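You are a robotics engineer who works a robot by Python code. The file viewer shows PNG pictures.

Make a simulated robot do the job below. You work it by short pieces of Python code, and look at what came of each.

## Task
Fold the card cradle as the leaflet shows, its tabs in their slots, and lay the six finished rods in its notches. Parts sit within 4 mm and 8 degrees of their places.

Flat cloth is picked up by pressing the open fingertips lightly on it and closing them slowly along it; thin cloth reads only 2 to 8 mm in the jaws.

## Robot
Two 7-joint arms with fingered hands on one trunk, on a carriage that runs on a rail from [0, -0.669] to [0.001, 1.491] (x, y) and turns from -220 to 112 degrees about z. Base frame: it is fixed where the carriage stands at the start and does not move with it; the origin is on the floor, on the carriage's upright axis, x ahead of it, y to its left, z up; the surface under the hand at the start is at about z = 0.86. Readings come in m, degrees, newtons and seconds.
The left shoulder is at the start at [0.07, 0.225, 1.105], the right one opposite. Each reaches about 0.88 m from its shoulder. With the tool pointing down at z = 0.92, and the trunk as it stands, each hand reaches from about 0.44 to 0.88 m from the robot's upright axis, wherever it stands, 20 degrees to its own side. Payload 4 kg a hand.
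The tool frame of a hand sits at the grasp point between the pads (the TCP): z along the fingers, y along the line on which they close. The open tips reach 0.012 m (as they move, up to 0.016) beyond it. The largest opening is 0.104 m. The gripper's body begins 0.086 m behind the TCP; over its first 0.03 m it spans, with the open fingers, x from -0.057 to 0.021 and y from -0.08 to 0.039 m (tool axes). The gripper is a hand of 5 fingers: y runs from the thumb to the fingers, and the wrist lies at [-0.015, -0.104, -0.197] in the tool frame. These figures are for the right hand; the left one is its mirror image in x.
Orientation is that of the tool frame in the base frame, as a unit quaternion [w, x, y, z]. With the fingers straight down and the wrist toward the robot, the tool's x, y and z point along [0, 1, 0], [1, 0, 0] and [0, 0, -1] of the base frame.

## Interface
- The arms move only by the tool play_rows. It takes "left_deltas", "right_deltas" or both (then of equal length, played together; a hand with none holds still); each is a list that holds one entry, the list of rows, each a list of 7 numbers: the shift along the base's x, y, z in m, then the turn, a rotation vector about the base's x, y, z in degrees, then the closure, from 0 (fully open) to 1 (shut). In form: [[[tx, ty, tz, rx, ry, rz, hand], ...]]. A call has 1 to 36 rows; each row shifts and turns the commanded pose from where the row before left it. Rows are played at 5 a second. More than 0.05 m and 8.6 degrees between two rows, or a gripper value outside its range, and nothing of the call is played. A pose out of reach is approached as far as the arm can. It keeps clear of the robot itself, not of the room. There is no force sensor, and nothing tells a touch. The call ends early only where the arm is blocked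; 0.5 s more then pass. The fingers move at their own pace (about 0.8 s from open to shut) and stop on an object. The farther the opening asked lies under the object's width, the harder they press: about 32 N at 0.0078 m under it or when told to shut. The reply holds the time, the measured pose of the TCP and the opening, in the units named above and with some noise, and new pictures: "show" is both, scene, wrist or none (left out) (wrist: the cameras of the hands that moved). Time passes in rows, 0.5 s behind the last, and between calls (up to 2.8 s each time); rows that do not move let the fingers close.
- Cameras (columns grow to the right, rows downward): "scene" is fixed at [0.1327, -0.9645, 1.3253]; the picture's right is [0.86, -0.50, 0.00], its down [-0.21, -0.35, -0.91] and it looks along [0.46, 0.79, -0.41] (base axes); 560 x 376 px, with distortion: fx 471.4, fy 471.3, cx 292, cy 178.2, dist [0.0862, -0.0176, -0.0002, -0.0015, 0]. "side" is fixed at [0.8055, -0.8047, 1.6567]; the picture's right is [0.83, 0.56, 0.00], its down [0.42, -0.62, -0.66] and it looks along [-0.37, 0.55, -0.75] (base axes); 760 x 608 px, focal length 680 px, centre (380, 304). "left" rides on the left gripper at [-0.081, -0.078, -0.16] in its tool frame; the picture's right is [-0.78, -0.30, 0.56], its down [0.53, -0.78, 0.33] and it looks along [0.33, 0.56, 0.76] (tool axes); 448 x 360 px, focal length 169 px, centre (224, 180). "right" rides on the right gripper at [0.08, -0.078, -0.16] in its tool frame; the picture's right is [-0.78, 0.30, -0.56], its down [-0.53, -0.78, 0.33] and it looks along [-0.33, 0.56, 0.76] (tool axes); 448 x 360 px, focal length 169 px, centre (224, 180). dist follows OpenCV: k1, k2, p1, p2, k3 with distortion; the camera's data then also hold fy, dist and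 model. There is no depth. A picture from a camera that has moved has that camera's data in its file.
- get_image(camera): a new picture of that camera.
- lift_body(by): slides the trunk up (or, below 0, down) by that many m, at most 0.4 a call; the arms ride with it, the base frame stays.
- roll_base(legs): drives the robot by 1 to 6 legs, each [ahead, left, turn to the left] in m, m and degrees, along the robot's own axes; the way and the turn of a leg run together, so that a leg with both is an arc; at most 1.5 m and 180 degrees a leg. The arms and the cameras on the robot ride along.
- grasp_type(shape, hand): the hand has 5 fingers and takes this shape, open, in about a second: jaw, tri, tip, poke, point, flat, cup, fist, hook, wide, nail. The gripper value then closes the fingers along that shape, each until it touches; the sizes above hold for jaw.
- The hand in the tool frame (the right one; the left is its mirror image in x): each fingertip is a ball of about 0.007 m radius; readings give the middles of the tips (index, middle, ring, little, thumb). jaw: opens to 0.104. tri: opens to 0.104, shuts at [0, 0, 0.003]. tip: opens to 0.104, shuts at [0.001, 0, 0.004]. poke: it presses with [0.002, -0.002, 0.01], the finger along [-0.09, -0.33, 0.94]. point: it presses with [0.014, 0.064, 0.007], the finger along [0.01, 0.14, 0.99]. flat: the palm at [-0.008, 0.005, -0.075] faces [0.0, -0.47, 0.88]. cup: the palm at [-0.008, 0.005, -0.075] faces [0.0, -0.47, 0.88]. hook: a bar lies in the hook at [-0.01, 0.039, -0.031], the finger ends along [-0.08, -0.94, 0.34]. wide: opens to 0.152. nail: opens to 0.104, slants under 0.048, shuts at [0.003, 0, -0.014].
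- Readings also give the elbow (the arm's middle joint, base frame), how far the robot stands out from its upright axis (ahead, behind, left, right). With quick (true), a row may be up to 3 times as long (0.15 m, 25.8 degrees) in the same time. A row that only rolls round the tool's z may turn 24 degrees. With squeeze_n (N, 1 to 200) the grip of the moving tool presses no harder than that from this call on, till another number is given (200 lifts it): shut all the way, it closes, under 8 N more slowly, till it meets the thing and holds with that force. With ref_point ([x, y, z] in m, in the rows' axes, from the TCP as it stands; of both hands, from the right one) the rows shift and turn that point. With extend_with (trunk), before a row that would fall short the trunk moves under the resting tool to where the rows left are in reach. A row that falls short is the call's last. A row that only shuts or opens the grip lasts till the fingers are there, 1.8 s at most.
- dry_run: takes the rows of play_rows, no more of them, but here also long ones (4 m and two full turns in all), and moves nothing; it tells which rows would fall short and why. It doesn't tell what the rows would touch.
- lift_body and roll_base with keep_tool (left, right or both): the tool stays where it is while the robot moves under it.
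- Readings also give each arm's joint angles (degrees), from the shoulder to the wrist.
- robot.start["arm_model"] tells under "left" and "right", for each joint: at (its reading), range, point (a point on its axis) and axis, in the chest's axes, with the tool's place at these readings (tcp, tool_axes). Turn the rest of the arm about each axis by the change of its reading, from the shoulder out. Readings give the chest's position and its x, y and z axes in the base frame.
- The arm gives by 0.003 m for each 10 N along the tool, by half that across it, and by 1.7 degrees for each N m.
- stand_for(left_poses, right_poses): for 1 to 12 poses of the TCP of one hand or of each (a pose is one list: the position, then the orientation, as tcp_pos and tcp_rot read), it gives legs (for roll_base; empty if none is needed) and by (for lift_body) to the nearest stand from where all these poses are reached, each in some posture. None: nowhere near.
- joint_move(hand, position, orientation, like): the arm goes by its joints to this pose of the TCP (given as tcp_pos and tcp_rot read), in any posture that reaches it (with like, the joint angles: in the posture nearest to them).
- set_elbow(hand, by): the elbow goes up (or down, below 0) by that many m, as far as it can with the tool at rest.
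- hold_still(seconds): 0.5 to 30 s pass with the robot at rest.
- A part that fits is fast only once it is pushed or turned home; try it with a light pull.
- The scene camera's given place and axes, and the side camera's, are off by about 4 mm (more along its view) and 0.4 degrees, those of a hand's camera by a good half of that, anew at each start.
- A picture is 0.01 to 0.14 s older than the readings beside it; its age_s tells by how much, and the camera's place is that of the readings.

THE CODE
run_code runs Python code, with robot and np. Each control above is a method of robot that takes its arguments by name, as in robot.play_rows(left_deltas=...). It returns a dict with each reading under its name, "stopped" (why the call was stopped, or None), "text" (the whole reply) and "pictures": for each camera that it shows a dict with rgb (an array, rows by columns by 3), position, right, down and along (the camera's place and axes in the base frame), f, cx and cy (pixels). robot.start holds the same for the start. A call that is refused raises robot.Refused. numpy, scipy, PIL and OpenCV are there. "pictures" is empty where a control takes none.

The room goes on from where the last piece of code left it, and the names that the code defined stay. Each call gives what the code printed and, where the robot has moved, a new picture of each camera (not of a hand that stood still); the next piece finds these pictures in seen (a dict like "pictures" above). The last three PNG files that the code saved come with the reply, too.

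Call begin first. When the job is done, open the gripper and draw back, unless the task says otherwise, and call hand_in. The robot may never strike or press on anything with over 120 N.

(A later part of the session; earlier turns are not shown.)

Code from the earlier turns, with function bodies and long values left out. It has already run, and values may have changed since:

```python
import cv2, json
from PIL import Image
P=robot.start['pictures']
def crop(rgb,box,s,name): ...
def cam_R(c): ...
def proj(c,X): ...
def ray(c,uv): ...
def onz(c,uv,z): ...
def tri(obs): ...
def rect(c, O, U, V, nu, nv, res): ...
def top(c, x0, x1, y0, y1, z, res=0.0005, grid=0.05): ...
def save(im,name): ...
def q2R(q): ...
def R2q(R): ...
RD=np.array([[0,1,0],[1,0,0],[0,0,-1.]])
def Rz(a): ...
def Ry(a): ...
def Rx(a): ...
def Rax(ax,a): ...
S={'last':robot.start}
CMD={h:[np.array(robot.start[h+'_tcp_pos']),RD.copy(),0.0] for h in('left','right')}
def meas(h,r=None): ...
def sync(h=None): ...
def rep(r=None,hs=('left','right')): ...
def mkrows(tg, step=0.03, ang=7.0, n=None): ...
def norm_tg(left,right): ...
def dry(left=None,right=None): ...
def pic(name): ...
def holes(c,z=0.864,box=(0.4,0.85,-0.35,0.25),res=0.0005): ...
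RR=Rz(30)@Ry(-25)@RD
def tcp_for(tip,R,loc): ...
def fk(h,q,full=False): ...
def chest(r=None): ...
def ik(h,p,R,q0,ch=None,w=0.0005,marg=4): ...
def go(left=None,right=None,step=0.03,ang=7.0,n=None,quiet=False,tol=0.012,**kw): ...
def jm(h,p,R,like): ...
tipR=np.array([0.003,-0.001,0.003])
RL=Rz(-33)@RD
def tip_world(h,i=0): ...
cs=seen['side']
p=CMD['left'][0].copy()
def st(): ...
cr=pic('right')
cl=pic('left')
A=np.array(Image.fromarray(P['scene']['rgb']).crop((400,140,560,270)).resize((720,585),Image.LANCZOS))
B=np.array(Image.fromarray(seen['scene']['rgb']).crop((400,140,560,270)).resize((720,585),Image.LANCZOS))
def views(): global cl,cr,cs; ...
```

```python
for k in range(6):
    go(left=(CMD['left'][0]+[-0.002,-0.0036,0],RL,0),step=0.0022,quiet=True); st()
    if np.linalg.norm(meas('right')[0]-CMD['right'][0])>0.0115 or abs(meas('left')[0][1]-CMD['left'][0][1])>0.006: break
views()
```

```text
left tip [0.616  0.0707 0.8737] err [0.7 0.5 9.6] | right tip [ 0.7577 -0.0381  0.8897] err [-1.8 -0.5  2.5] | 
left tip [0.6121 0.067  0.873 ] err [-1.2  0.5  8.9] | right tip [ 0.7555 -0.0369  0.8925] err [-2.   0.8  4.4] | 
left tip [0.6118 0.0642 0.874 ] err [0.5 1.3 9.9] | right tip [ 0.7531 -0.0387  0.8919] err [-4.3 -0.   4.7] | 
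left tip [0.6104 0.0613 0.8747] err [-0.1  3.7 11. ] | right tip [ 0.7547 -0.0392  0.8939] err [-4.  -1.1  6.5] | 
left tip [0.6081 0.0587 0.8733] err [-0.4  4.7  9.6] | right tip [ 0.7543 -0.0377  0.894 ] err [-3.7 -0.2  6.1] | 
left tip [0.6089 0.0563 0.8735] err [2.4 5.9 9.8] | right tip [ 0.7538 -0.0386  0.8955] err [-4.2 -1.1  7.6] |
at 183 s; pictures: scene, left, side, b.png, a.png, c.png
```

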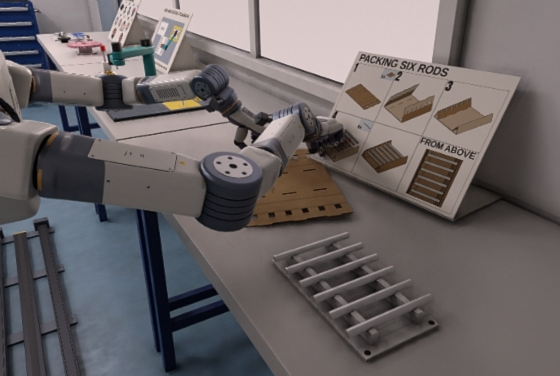

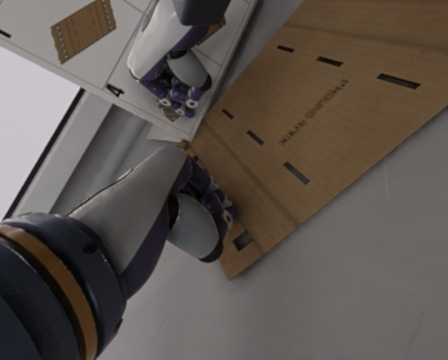

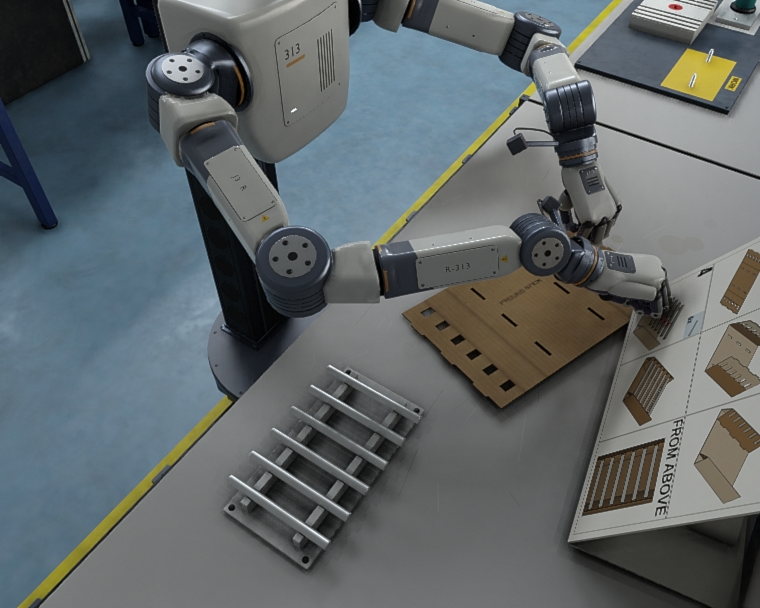

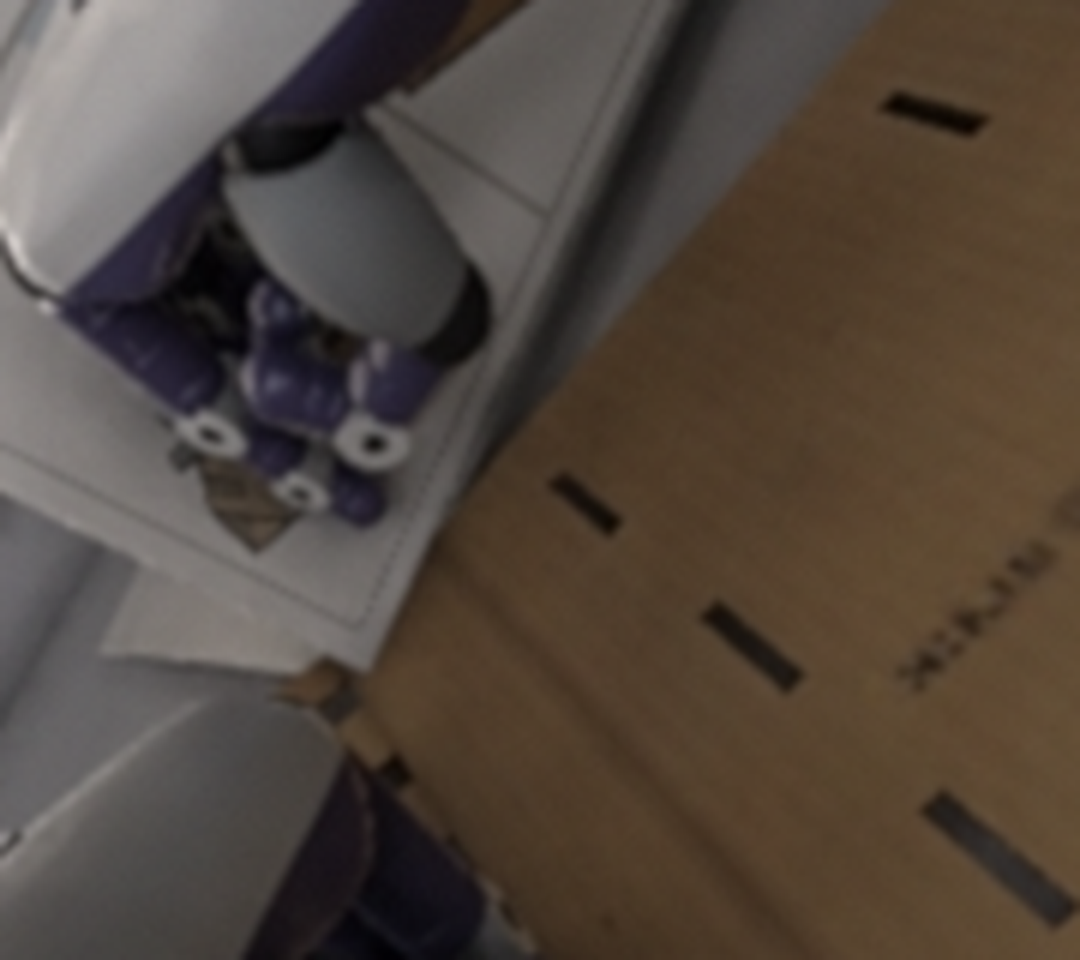

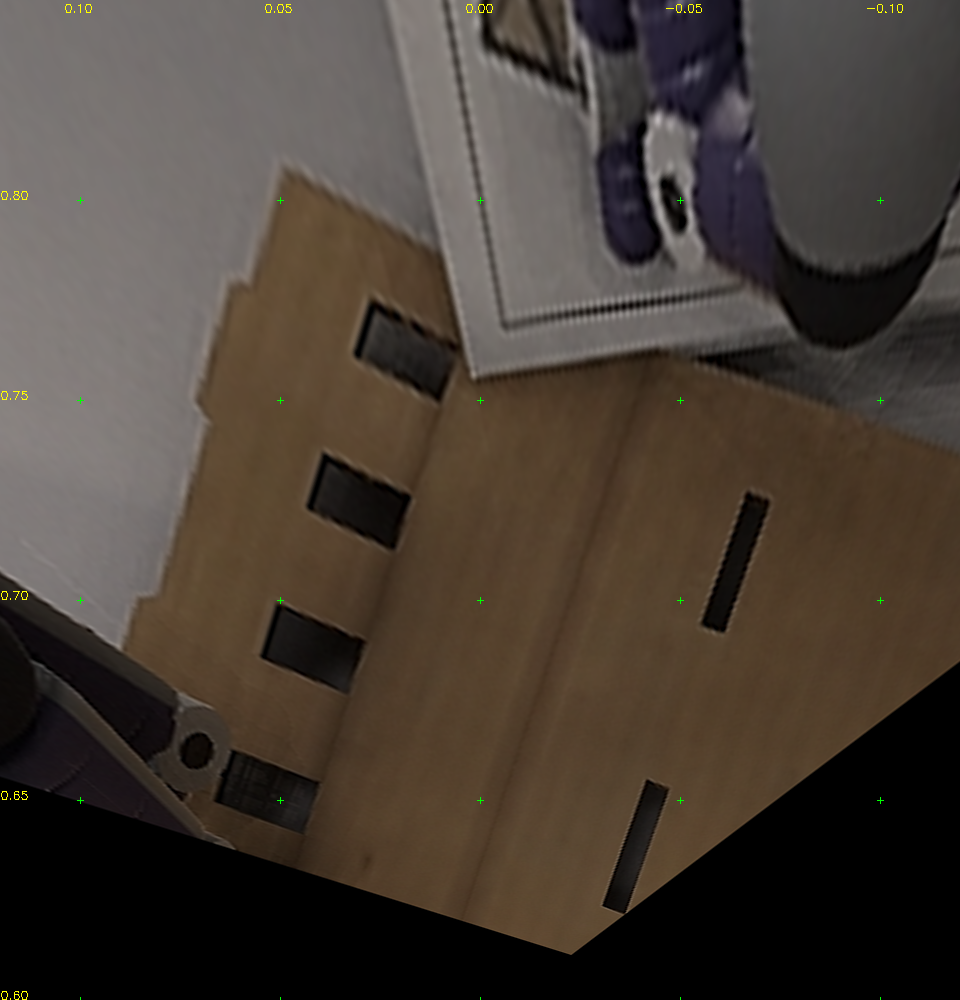

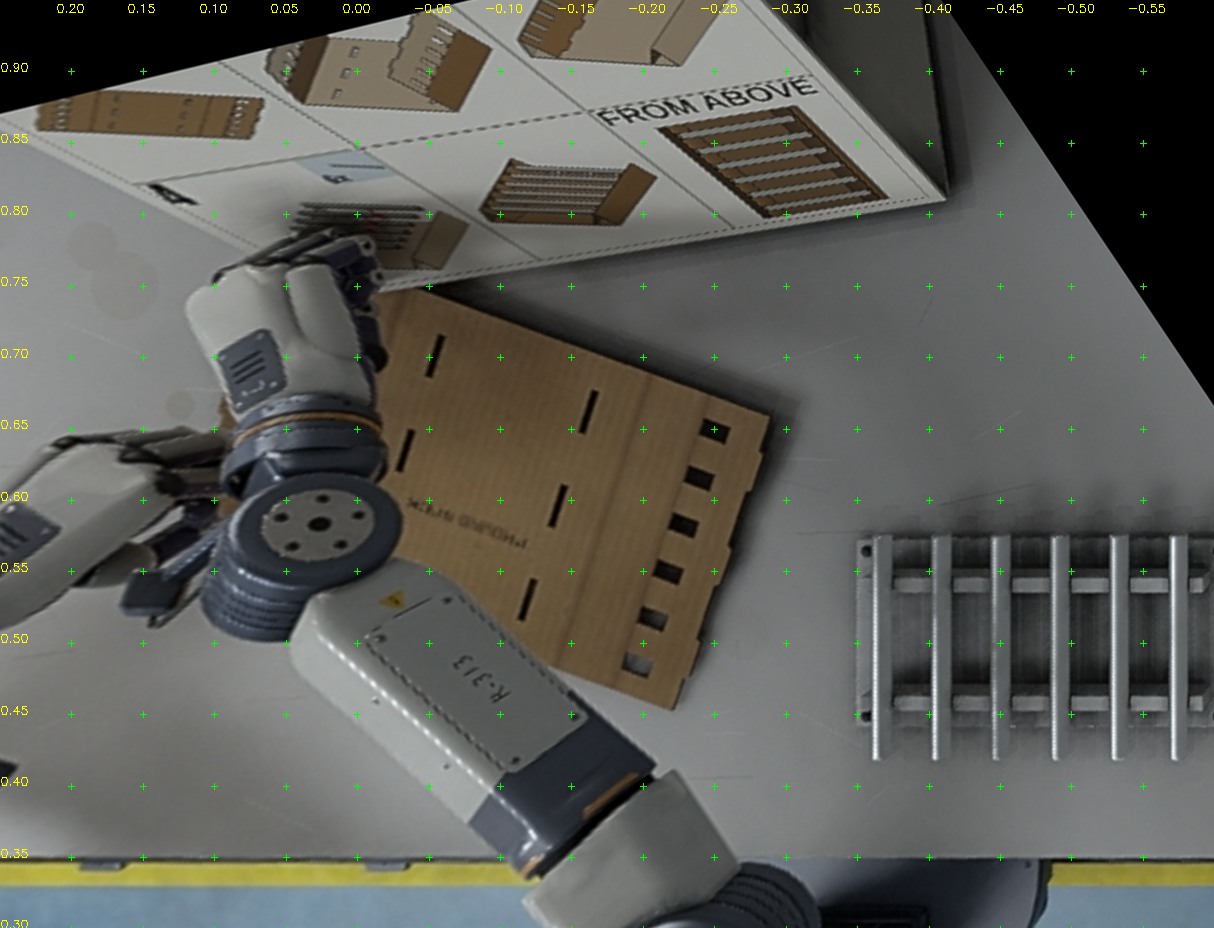

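```python
import time; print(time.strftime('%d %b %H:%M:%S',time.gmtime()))
def line_angle(im,mask,cols,res,first=True):
    pts=[]
    for j in cols:
        w=np.where(mask[:,j])[0]
        if len(w): pts.append((j,w[0] if first else w[-1]))
    pts=np.array(pts,float); a,b=np.polyfit(pts[:,0],pts[:,1],1)
    return a,b
def angles(c):
    res=0.0005; im=top(c,0.6,0.86,-0.36,-0.10,0.872,res,grid=0).astype(float); im=cv2.GaussianBlur(im,(0,0),1)
    card=((im[...,0]-im[...,2])>0.25*im[...,0]+3)&(im[...,0]>45)
    n,lab,stt,_=cv2.connectedComponentsWithStats(card.astype(np.uint8)); card=lab==(1+np.argmax(stt[1:,4]))
    a1,b1=line_angle(im,card,range(10,260,5),res)
    g=im.mean(2); gy=g[:-4]-g[4:]; pts=[]
    for j in range(10,500,5):
        w=np.where((gy[:,j]>35)&(g[:-4,j]>125))[0]; w=w[w<a1*j+b1-10]
        if len(w): pts.append((j,w[-1]))
    pts=np.array(pts,float); l=cv2.fitLine(pts.astype(np.float32),cv2.DIST_HUBER,0,.01,.01).ravel(); a2=l[1]/l[0]; b2=l[3]-a2*l[2]
    ac,al=-np.degrees(np.arctan(a1)),-np.degrees(np.arctan(a2))
    return round(ac,1),round(al,1),round(al-ac,1),round(0.86-(b2)*res,4)
print(angles(cs))
go(left=(CMD['left'][0]+[-0.004,0.004,0],RL,0),step=0.002,quiet=True); st(); print(angles(pic('side')))
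for k in range(3):
    go(left=(CMD['left'][0]+[-0.003,0,0],RL,0),step=0.002,quiet=True); st(); print(angles(pic('side')))
    if np.linalg.norm(meas('right')[0]-CMD['right'][0])>0.012: break
for k in range(4):
    S['last']=robot.hold_still(seconds=1); st(); print(angles(pic('side')))
views()
```

```text
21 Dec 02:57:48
(np.float64(-19.8), np.float32(-11.0), np.float64(8.8), np.float32(0.8437))
left tip [0.6066 0.0543 0.8719] err [-0.2  0.4 11.4] | right tip [ 0.7536 -0.0383  0.8958] err [-4.4 -0.7  7.9] | 
(np.float64(-19.5), np.float32(-11.2), np.float64(8.3), np.float32(0.8441))
left tip [0.6073 0.0541 0.8718] err [ 3.4  0.2 11.3] | right tip [ 0.754  -0.039   0.8958] err [-4.  -1.5  7.9] | 
(np.float64(-19.4), np.float32(-10.8), np.float64(8.6), np.float32(0.8436))
left p [0.6075 0.0549 0.8759] err mm [ 2.7  0.7 12.9] rot err [-0.3 -1.2  0.2] w 0.0001 q [69.6, 31.6, -68.1, 96.9, 55.8, -68.7, 28.8] elb [0.3527, 0.388, 1.0077]
right p [ 0.7614 -0.0377  0.8987] err mm [-4.8  0.1  8.6] rot err [ 0.1 -1.2  0. ] w 0.0 q [72.8, 24.8, -73.6, 72.1, 48.3, -33.8, 26.8] elb [0.3723, -0.3501, 1.0148]
t 187.8 stopped None chest [-0.003, 0.0002, 1.1017]
time_s: 187.8
left_tcp_pos: [0.6075, 0.0549, 0.8759]
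left_tcp_rot: [0.007, 0.878, 0.479, 0.008]
left_gripper_width: 0.0001
left_shape: poke
left_fingertips: [[-0.0027, -0.0011, 0.0025], [0.0075, -0.003, -0.0473], [0.0251, -0.0071, -0.0549], [0.0362, -0.0083, -0.0621], [-0.0073, -0.0032, -0.0413]]
left_joint angles: [69.6, 31.6, -68.1, 96.9, 55.8, -68.7, 28.8]
left_elbow: [0.3527, 0.388, 1.0077]
right_tcp_pos: [0.7614, -0.0377, 0.8987]
right_tcp_rot: [0.117, 0.486, 0.844, 0.193]
right_gripper_width: 0.0
right_shape: poke
right_fingertips: [[0.0043, -0.0072, -0.0011], [-0.0091, -0.0042, -0.0466], [-0.0249, -0.0067, -0.0549], [-0.0373, -0.0086, -0.062], [0.0061, -0.0034, -0.0407]]
right_joint angles: [72.8, 24.8, -73.6, 72.1, 48.3, -33.8, 26.8]
right_elbow: [0.3723, -0.3501, 1.0148]
left joints allow a turn about the tool's z of: [130.0, -170.0]
trunk travel left (down, up): [-0.6, 0.34]
robot x, y, heading: [-0.0007, 0.0028, 0.3]
stands out: [0.796, 0.228, 1.711, 0.889]
chest position: [-0.003, 0.0002, 1.1017]
chest axes: [[1.0, 0.0, 0.0031], [0.0, 1.0, 0.0], [-0.0031, 0.0, 1.0]]
Traceback (most recent call last):
  File "code36", line 25, in <module>
    go(left=(CMD['left'][0]+[-0.003,0,0],RL,0),step=0.002,quiet=True); st(); print(angles(pic('side')))
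    ~~^^^^^^^^^^^^^^^^^^^^^^^^^^^^^^^^^^^^^^^^^^^^^^^^^^^^^^^^^^^^^^^
  File "code11", line 18, in go
    rep(r); print(r['text']); raise RuntimeError('far from aim')
                              ^^^^^^^^^^^^^^^^^^^^^^^^^^^^^^^^^^
RuntimeError: far from aim
at 188 s; pictures: scene, left, side
```

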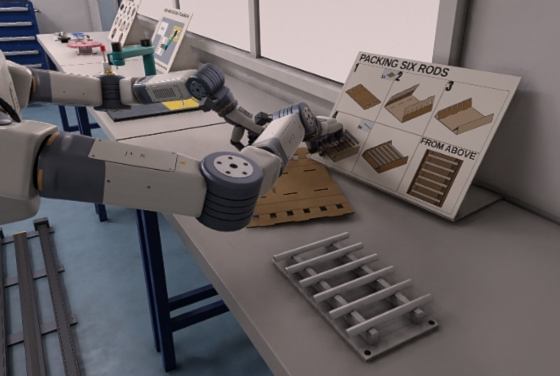

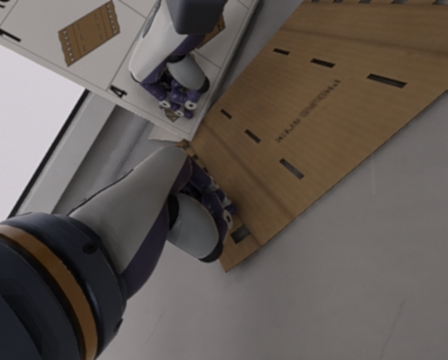

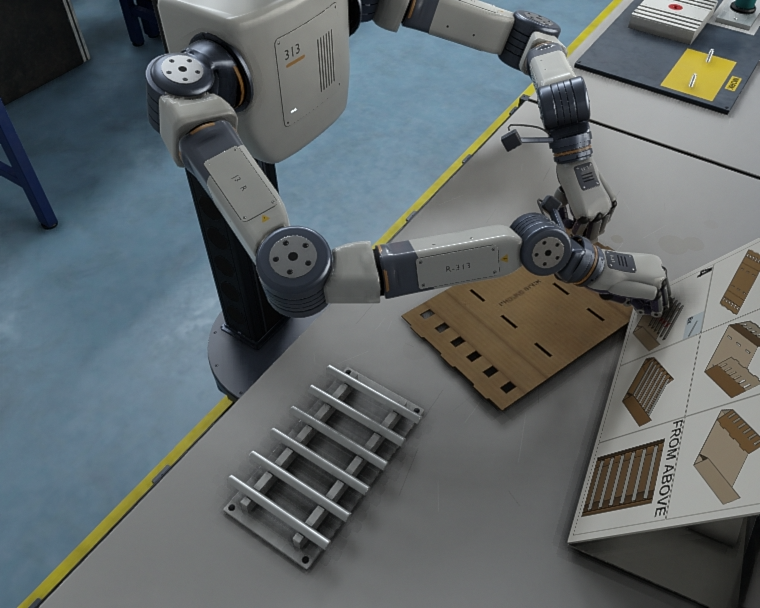

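```python
cr=pic('right'); cl=pic('left')
crop(cl['rgb'],(150,100,230,180),12,'a.png'); crop(cr['rgb'],(150,150,230,230),12,'b.png')
CMD['left'][0]=CMD['left'][0]
go(left=(CMD['left'][0]+[0.002,0,0.008],RL,0),right=(CMD['right'][0]+[-0.002,0,0.003],RR,0),step=0.003,tol=0.02); st()
sc=seen['scene']; cs=seen['side']
print('card far right',tri([(sc,(354.5,212)),(cs,(502,409))]))
print('leaflet right front',tri([(sc,(453,219)),(cs,(568,541))]))
A=np.array(Image.fromarray(sc['rgb']).crop((300,170,480,250)).resize((1260,560),Image.LANCZOS)); save(A,'c.png')
```

```text
left p [0.6061 0.054  0.8759] err mm [-0.7 -0.2  4.9] rot err [-0.2 -0.4  0.1] w 0.0001 q [69.9, 31.3, -68.0, 96.7, 56.6, -69.4, 28.5] elb [0.3527, 0.389, 1.006]
right p [ 0.7613 -0.037   0.8991] err mm [-2.9  0.8  6. ] rot err [-0.1 -0.8 -0.2] w 0.0 q [72.9, 25.0, -73.5, 72.7, 48.4, -34.4, 26.9] elb [0.3744, -0.3511, 1.0171]
t 191.6 stopped None chest [-0.0019, 0.0007, 1.1031]
left tip [0.6026 0.053  0.8742] err [-0.7 -0.2  4.9] | right tip [ 0.754  -0.0371  0.8969] err [-2.9  0.8  6. ] | 
card far right (array([ 0.66384124, -0.29843469,  0.87329903]), [array([-0.8, -0.7]), array([-0. ,  1.5])])
leaflet right front (array([ 0.81137979, -0.41811356,  0.87379056]), [array([-0.7, -0.5]), array([-0.1,  1.4])])
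at 192 s; pictures: scene, side, a.png, b.png, c.png
```

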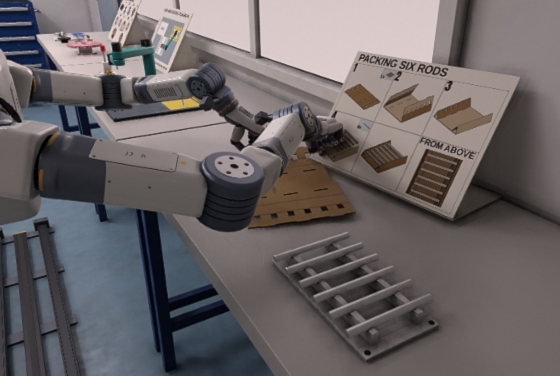

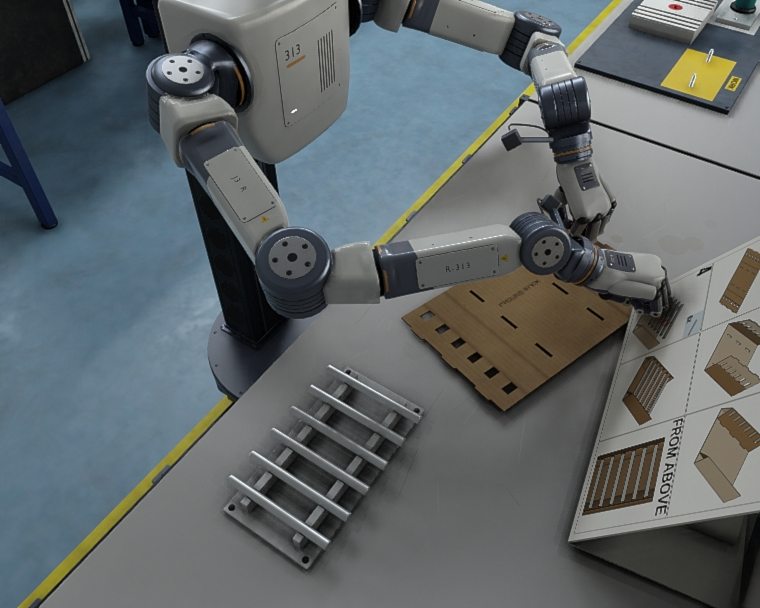

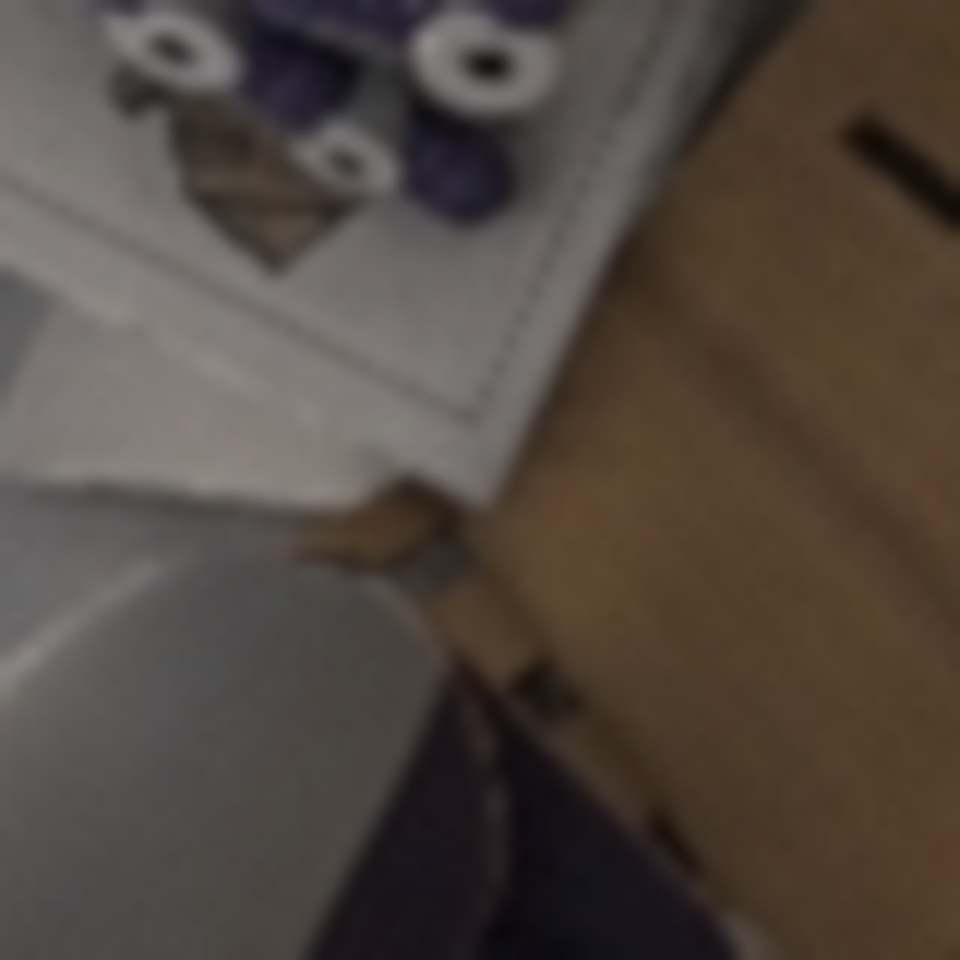

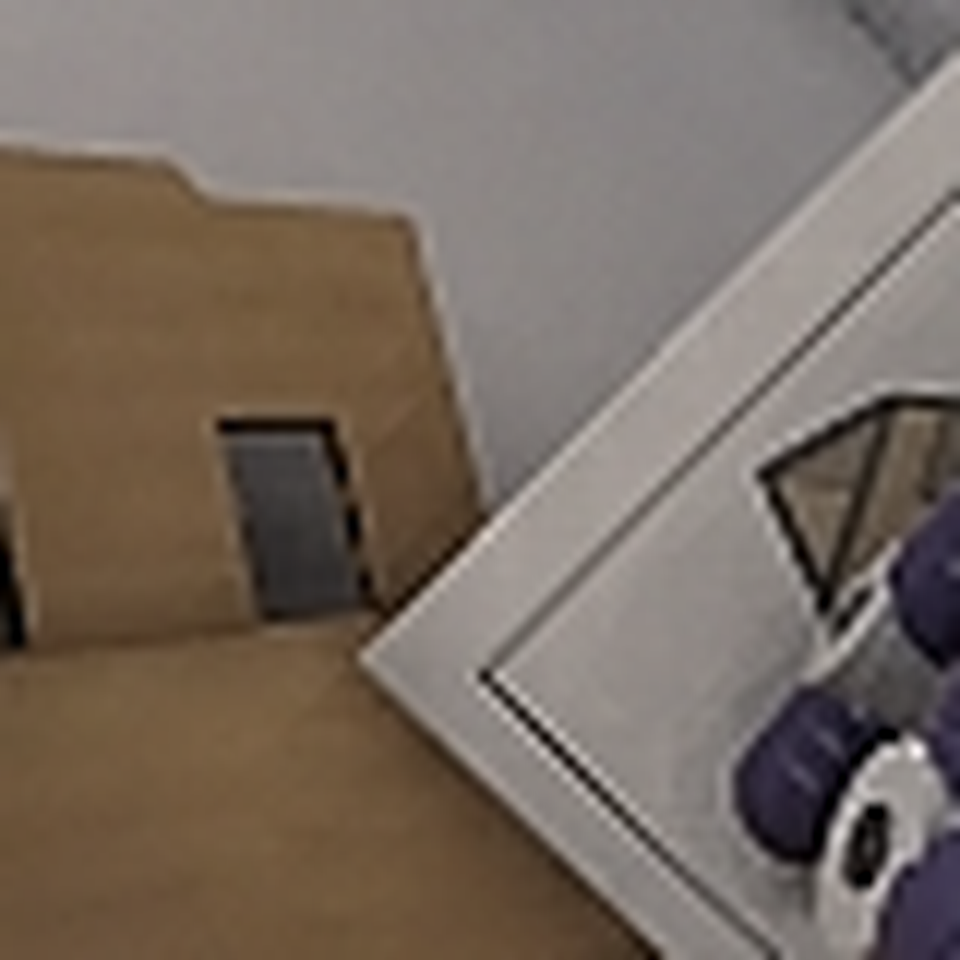

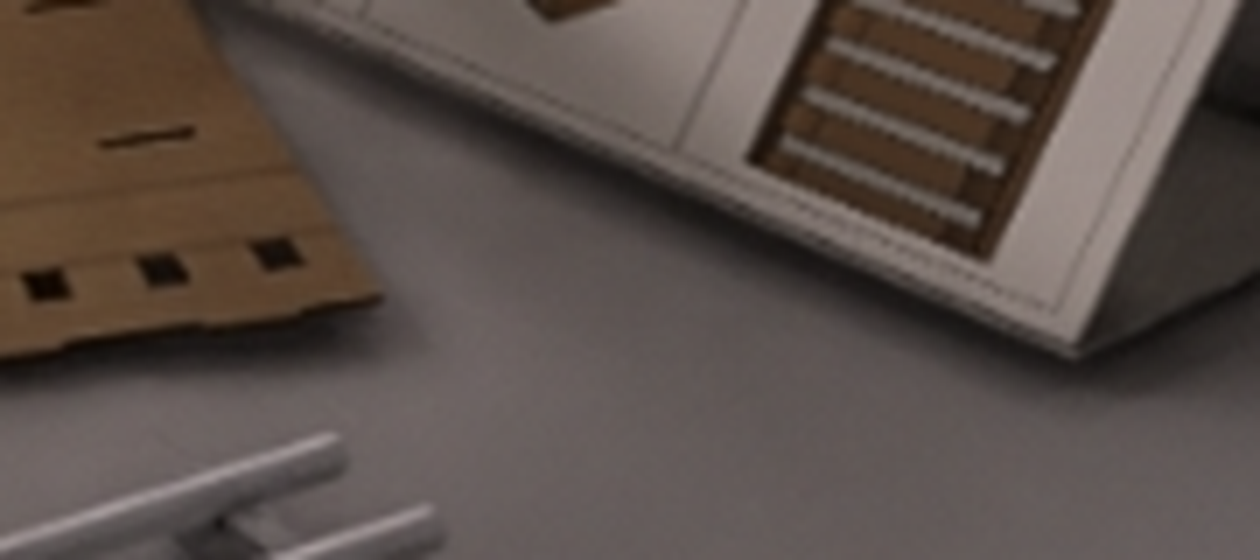

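```python
RR2=Rz(10)@Ry(-35)@RD
go(left=(CMD['left'][0]+[0,0.01,0.04],RL,0),right=(CMD['right'][0]+[-0.025,0,0.015],RR,0),step=0.01)
wp=[(tcp_for([0.76,-0.17,0.92],RR2,tipR),RR2,0)]
r=dry(right=wp+[(tcp_for([0.85,-0.17,0.90],RR2,tipR),RR2,0)]); assert 'every row is in reach' in r['text']
go(right=wp,left=[([0.60,0.16,0.92],RL,0)],step=0.03)
print(ik('right',tcp_for([0.85,-0.17,0.90],RR2,tipR),RR2,S['last']['right_joint angles']))
views()
```

```text
left p [0.6045 0.0655 0.9113] err mm [-2.3  1.3  0.3] rot err [-0.1  0.1 -0. ] w 0.0001 q [72.8, 32.4, -65.8, 97.5, 60.4, -73.0, 27.3] elb [0.3529, 0.3929, 1.0259]
right p [ 0.7395 -0.0389  0.9089] err mm [ 0.3 -1.1  0.8] rot err [-0.1 -0.  -0.1] w 0.0 q [72.9, 27.9, -73.5, 79.7, 45.7, -38.0, 31.8] elb [0.3684, -0.3652, 1.0179]
t 196.1 stopped None chest [-0.0005, 0.0008, 1.1039]
every row is in reach
right fingertips at the last pose, as now bent (base frame): [[0.851, -0.17, 0.901], [0.821, -0.187, 0.939], [0.817, -0.204, 0.944], [0.814, -0.217, 0.949], [0.823, -0.172, 0.935]]
left p [0.5973 0.1603 0.9218] err mm [-2.7  0.3  1.8] rot err [ 0.  0. -0.] w 0.0001 q [71.1, 46.0, -62.0, 101.6, 68.4, -70.9, 18.3] elb [0.3107, 0.4559, 1.0358]
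right p [ 0.7599 -0.1728  0.9217] err mm [ 0.3  0.3 -1.3] rot err [ 0.1 -0.1  0.2] w 0.0 q [62.5, 38.7, -62.4, 88.0, 17.7, -41.3, 53.5] elb [0.3173, -0.4258, 0.9865]
t 197.6 stopped None chest [-0.0005, 0.0007, 1.1042]
(array([ 69.7,  26.2, -67.1,  58.5,  25.8, -26.7,  44.4]), np.float64(0.0), np.float64(0.0), array([ 0.366, -0.358,  1.003]))
at 198 s; pictures: scene, right, left, side, b.png, a.png, c.png
```

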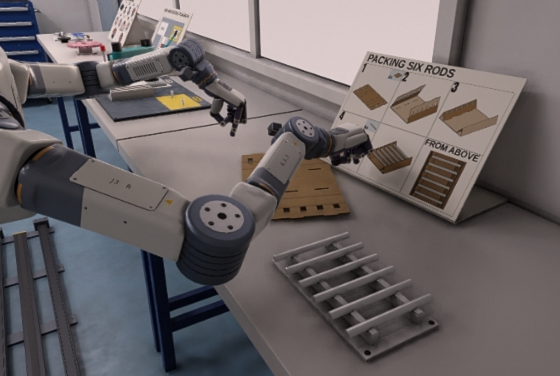

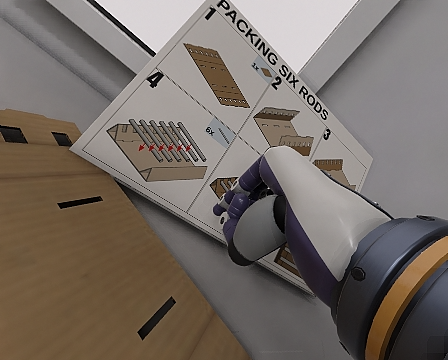

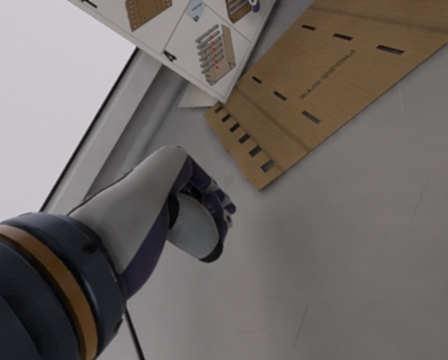

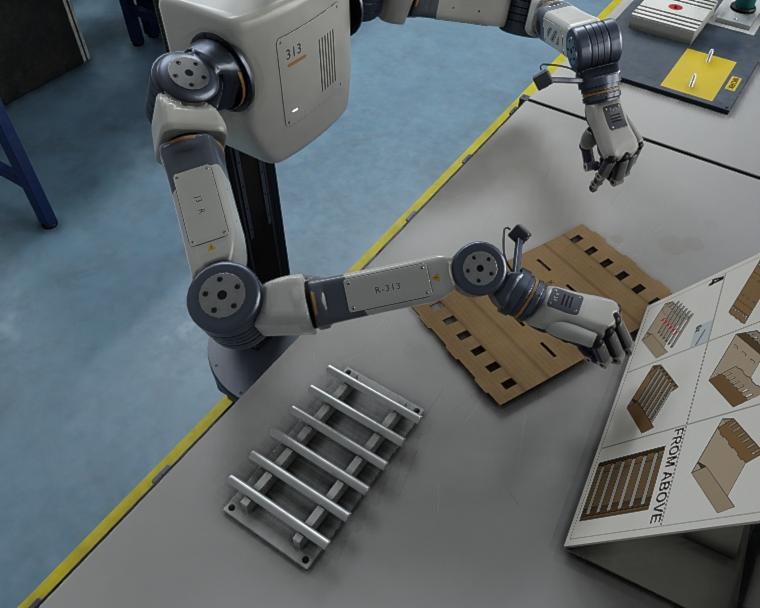

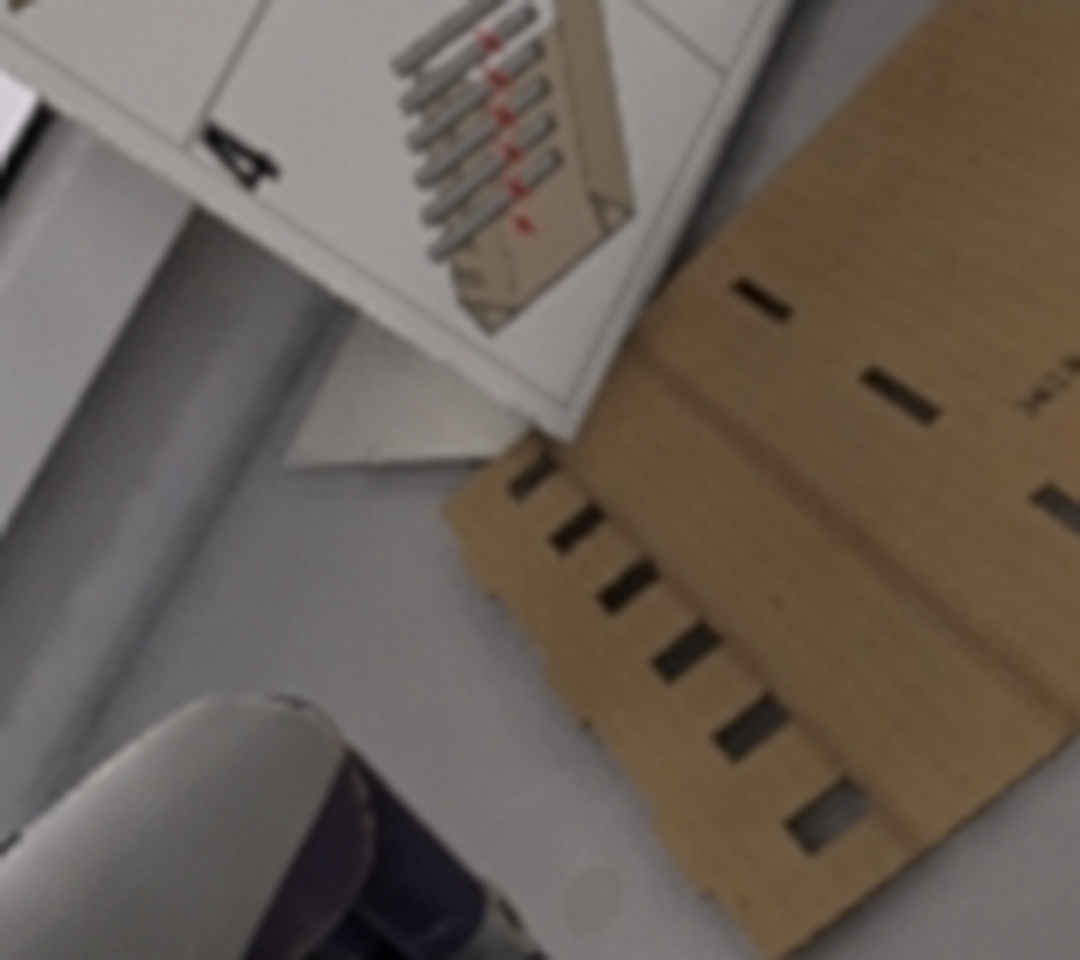

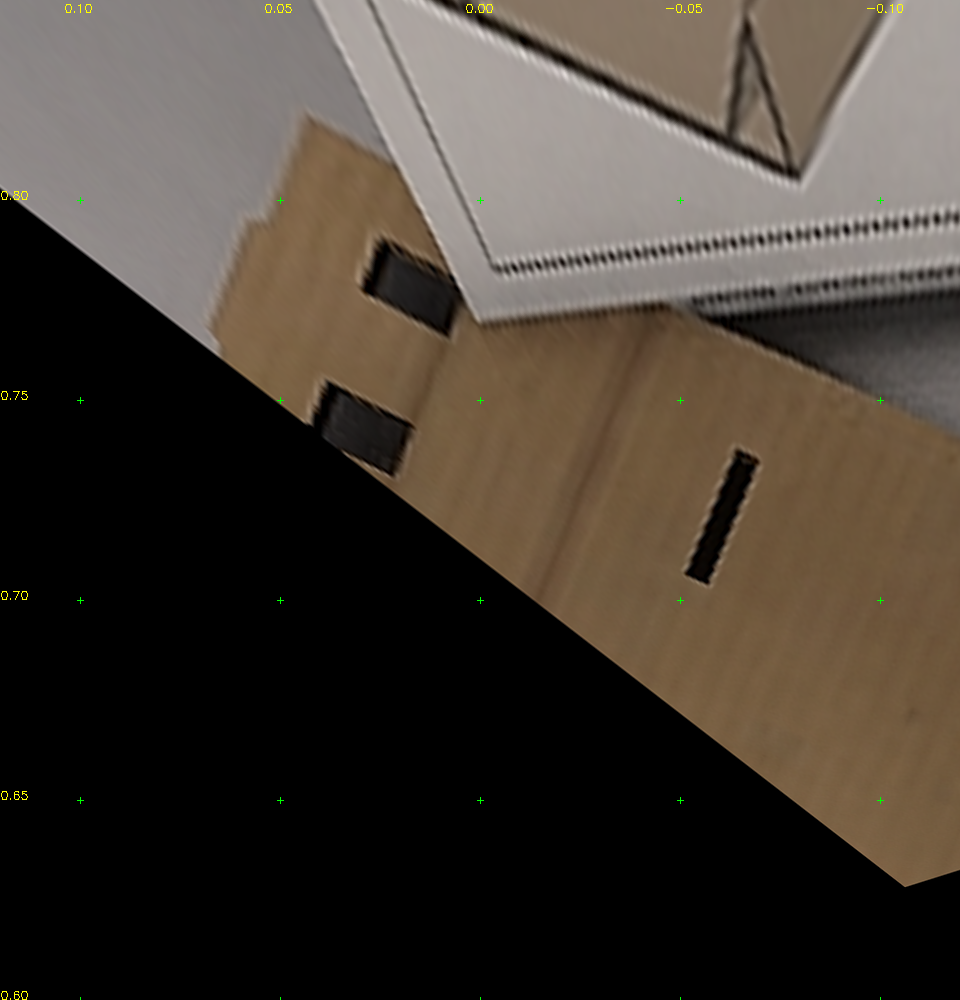

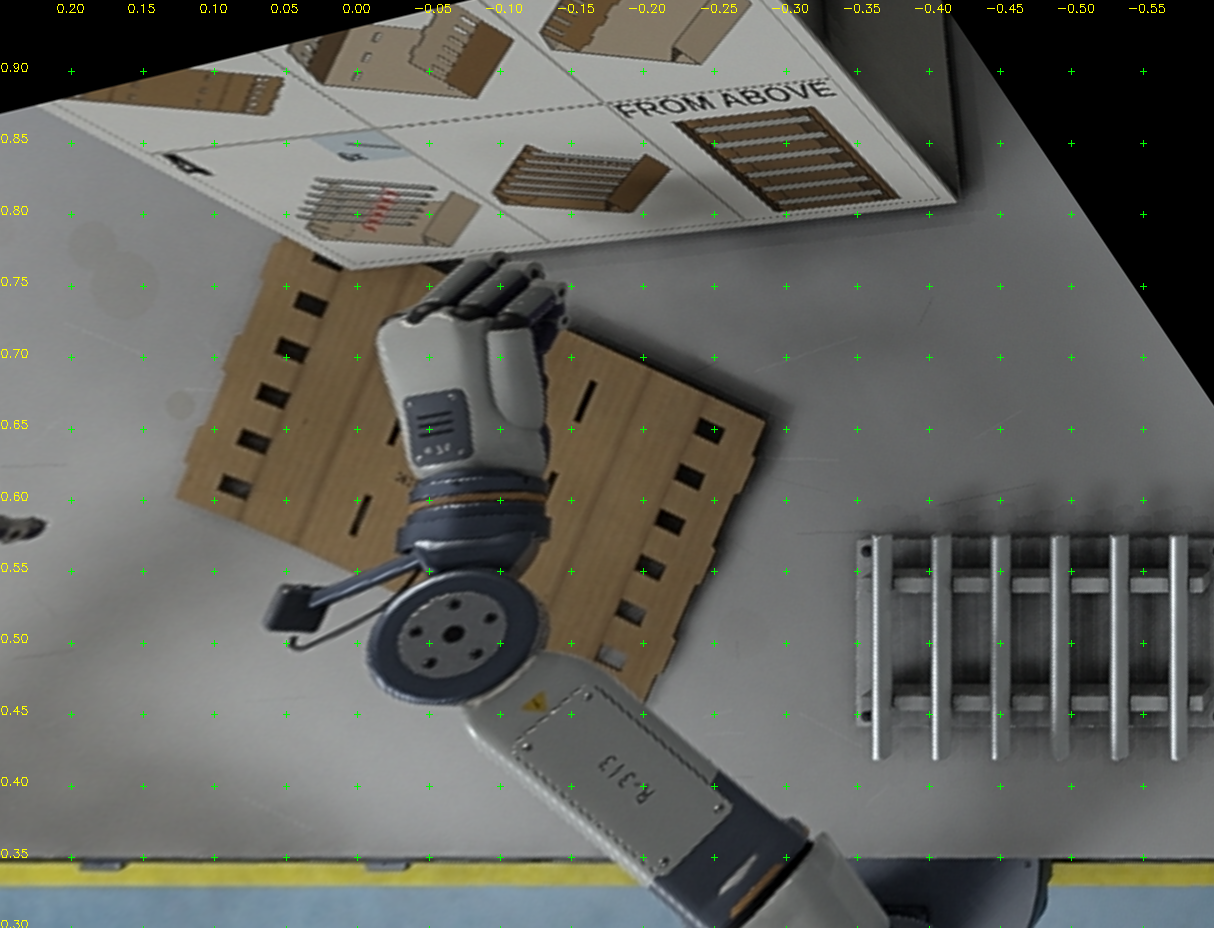

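```python
go(right=(tcp_for([0.793,-0.17,0.915],RR2,tipR),RR2,0),step=0.015)
for k in range(8):
    go(right=(CMD['right'][0]+[0.005,0,0],RR2,0),step=0.0026,quiet=True); st()
    if np.linalg.norm(meas('right')[0]-CMD['right'][0])>0.003: break
views()
```

```text
right p [ 0.7932 -0.174   0.9176] err mm [ 0.6 -0.9 -0.4] rot err [ 0.  -0.   0.2] w 0.0 q [64.7, 34.6, -63.2, 78.5, 20.1, -36.7, 50.0] elb [0.3371, -0.4033, 0.9885]
t 198.6 stopped None chest [-0.0003, 0.0009, 1.1042]
left tip [0.5973 0.1571 0.9186] err [-2.9  0.   1.9] | right tip [ 0.7977 -0.1701  0.916 ] err [-0.9 -0.1 -0.4] | 
left tip [0.5972 0.1572 0.9187] err [-3.1  0.1  2. ] | right tip [ 0.8031 -0.1715  0.9147] err [-0.7 -0.2 -0.2] | 
left tip [0.5963 0.1575 0.9184] err [-4.   0.4  1.7] | right tip [ 0.803  -0.1704  0.915 ] err [-2.3  0.   0.5] | 
left tip [0.5957 0.1584 0.9197] err [-4.6  1.3  3. ] | right tip [ 0.8064 -0.1712  0.9205] err [-3.9 -0.8  6. ] |
at 203 s; pictures: scene, right, side, b.png, a.png, c.png
```

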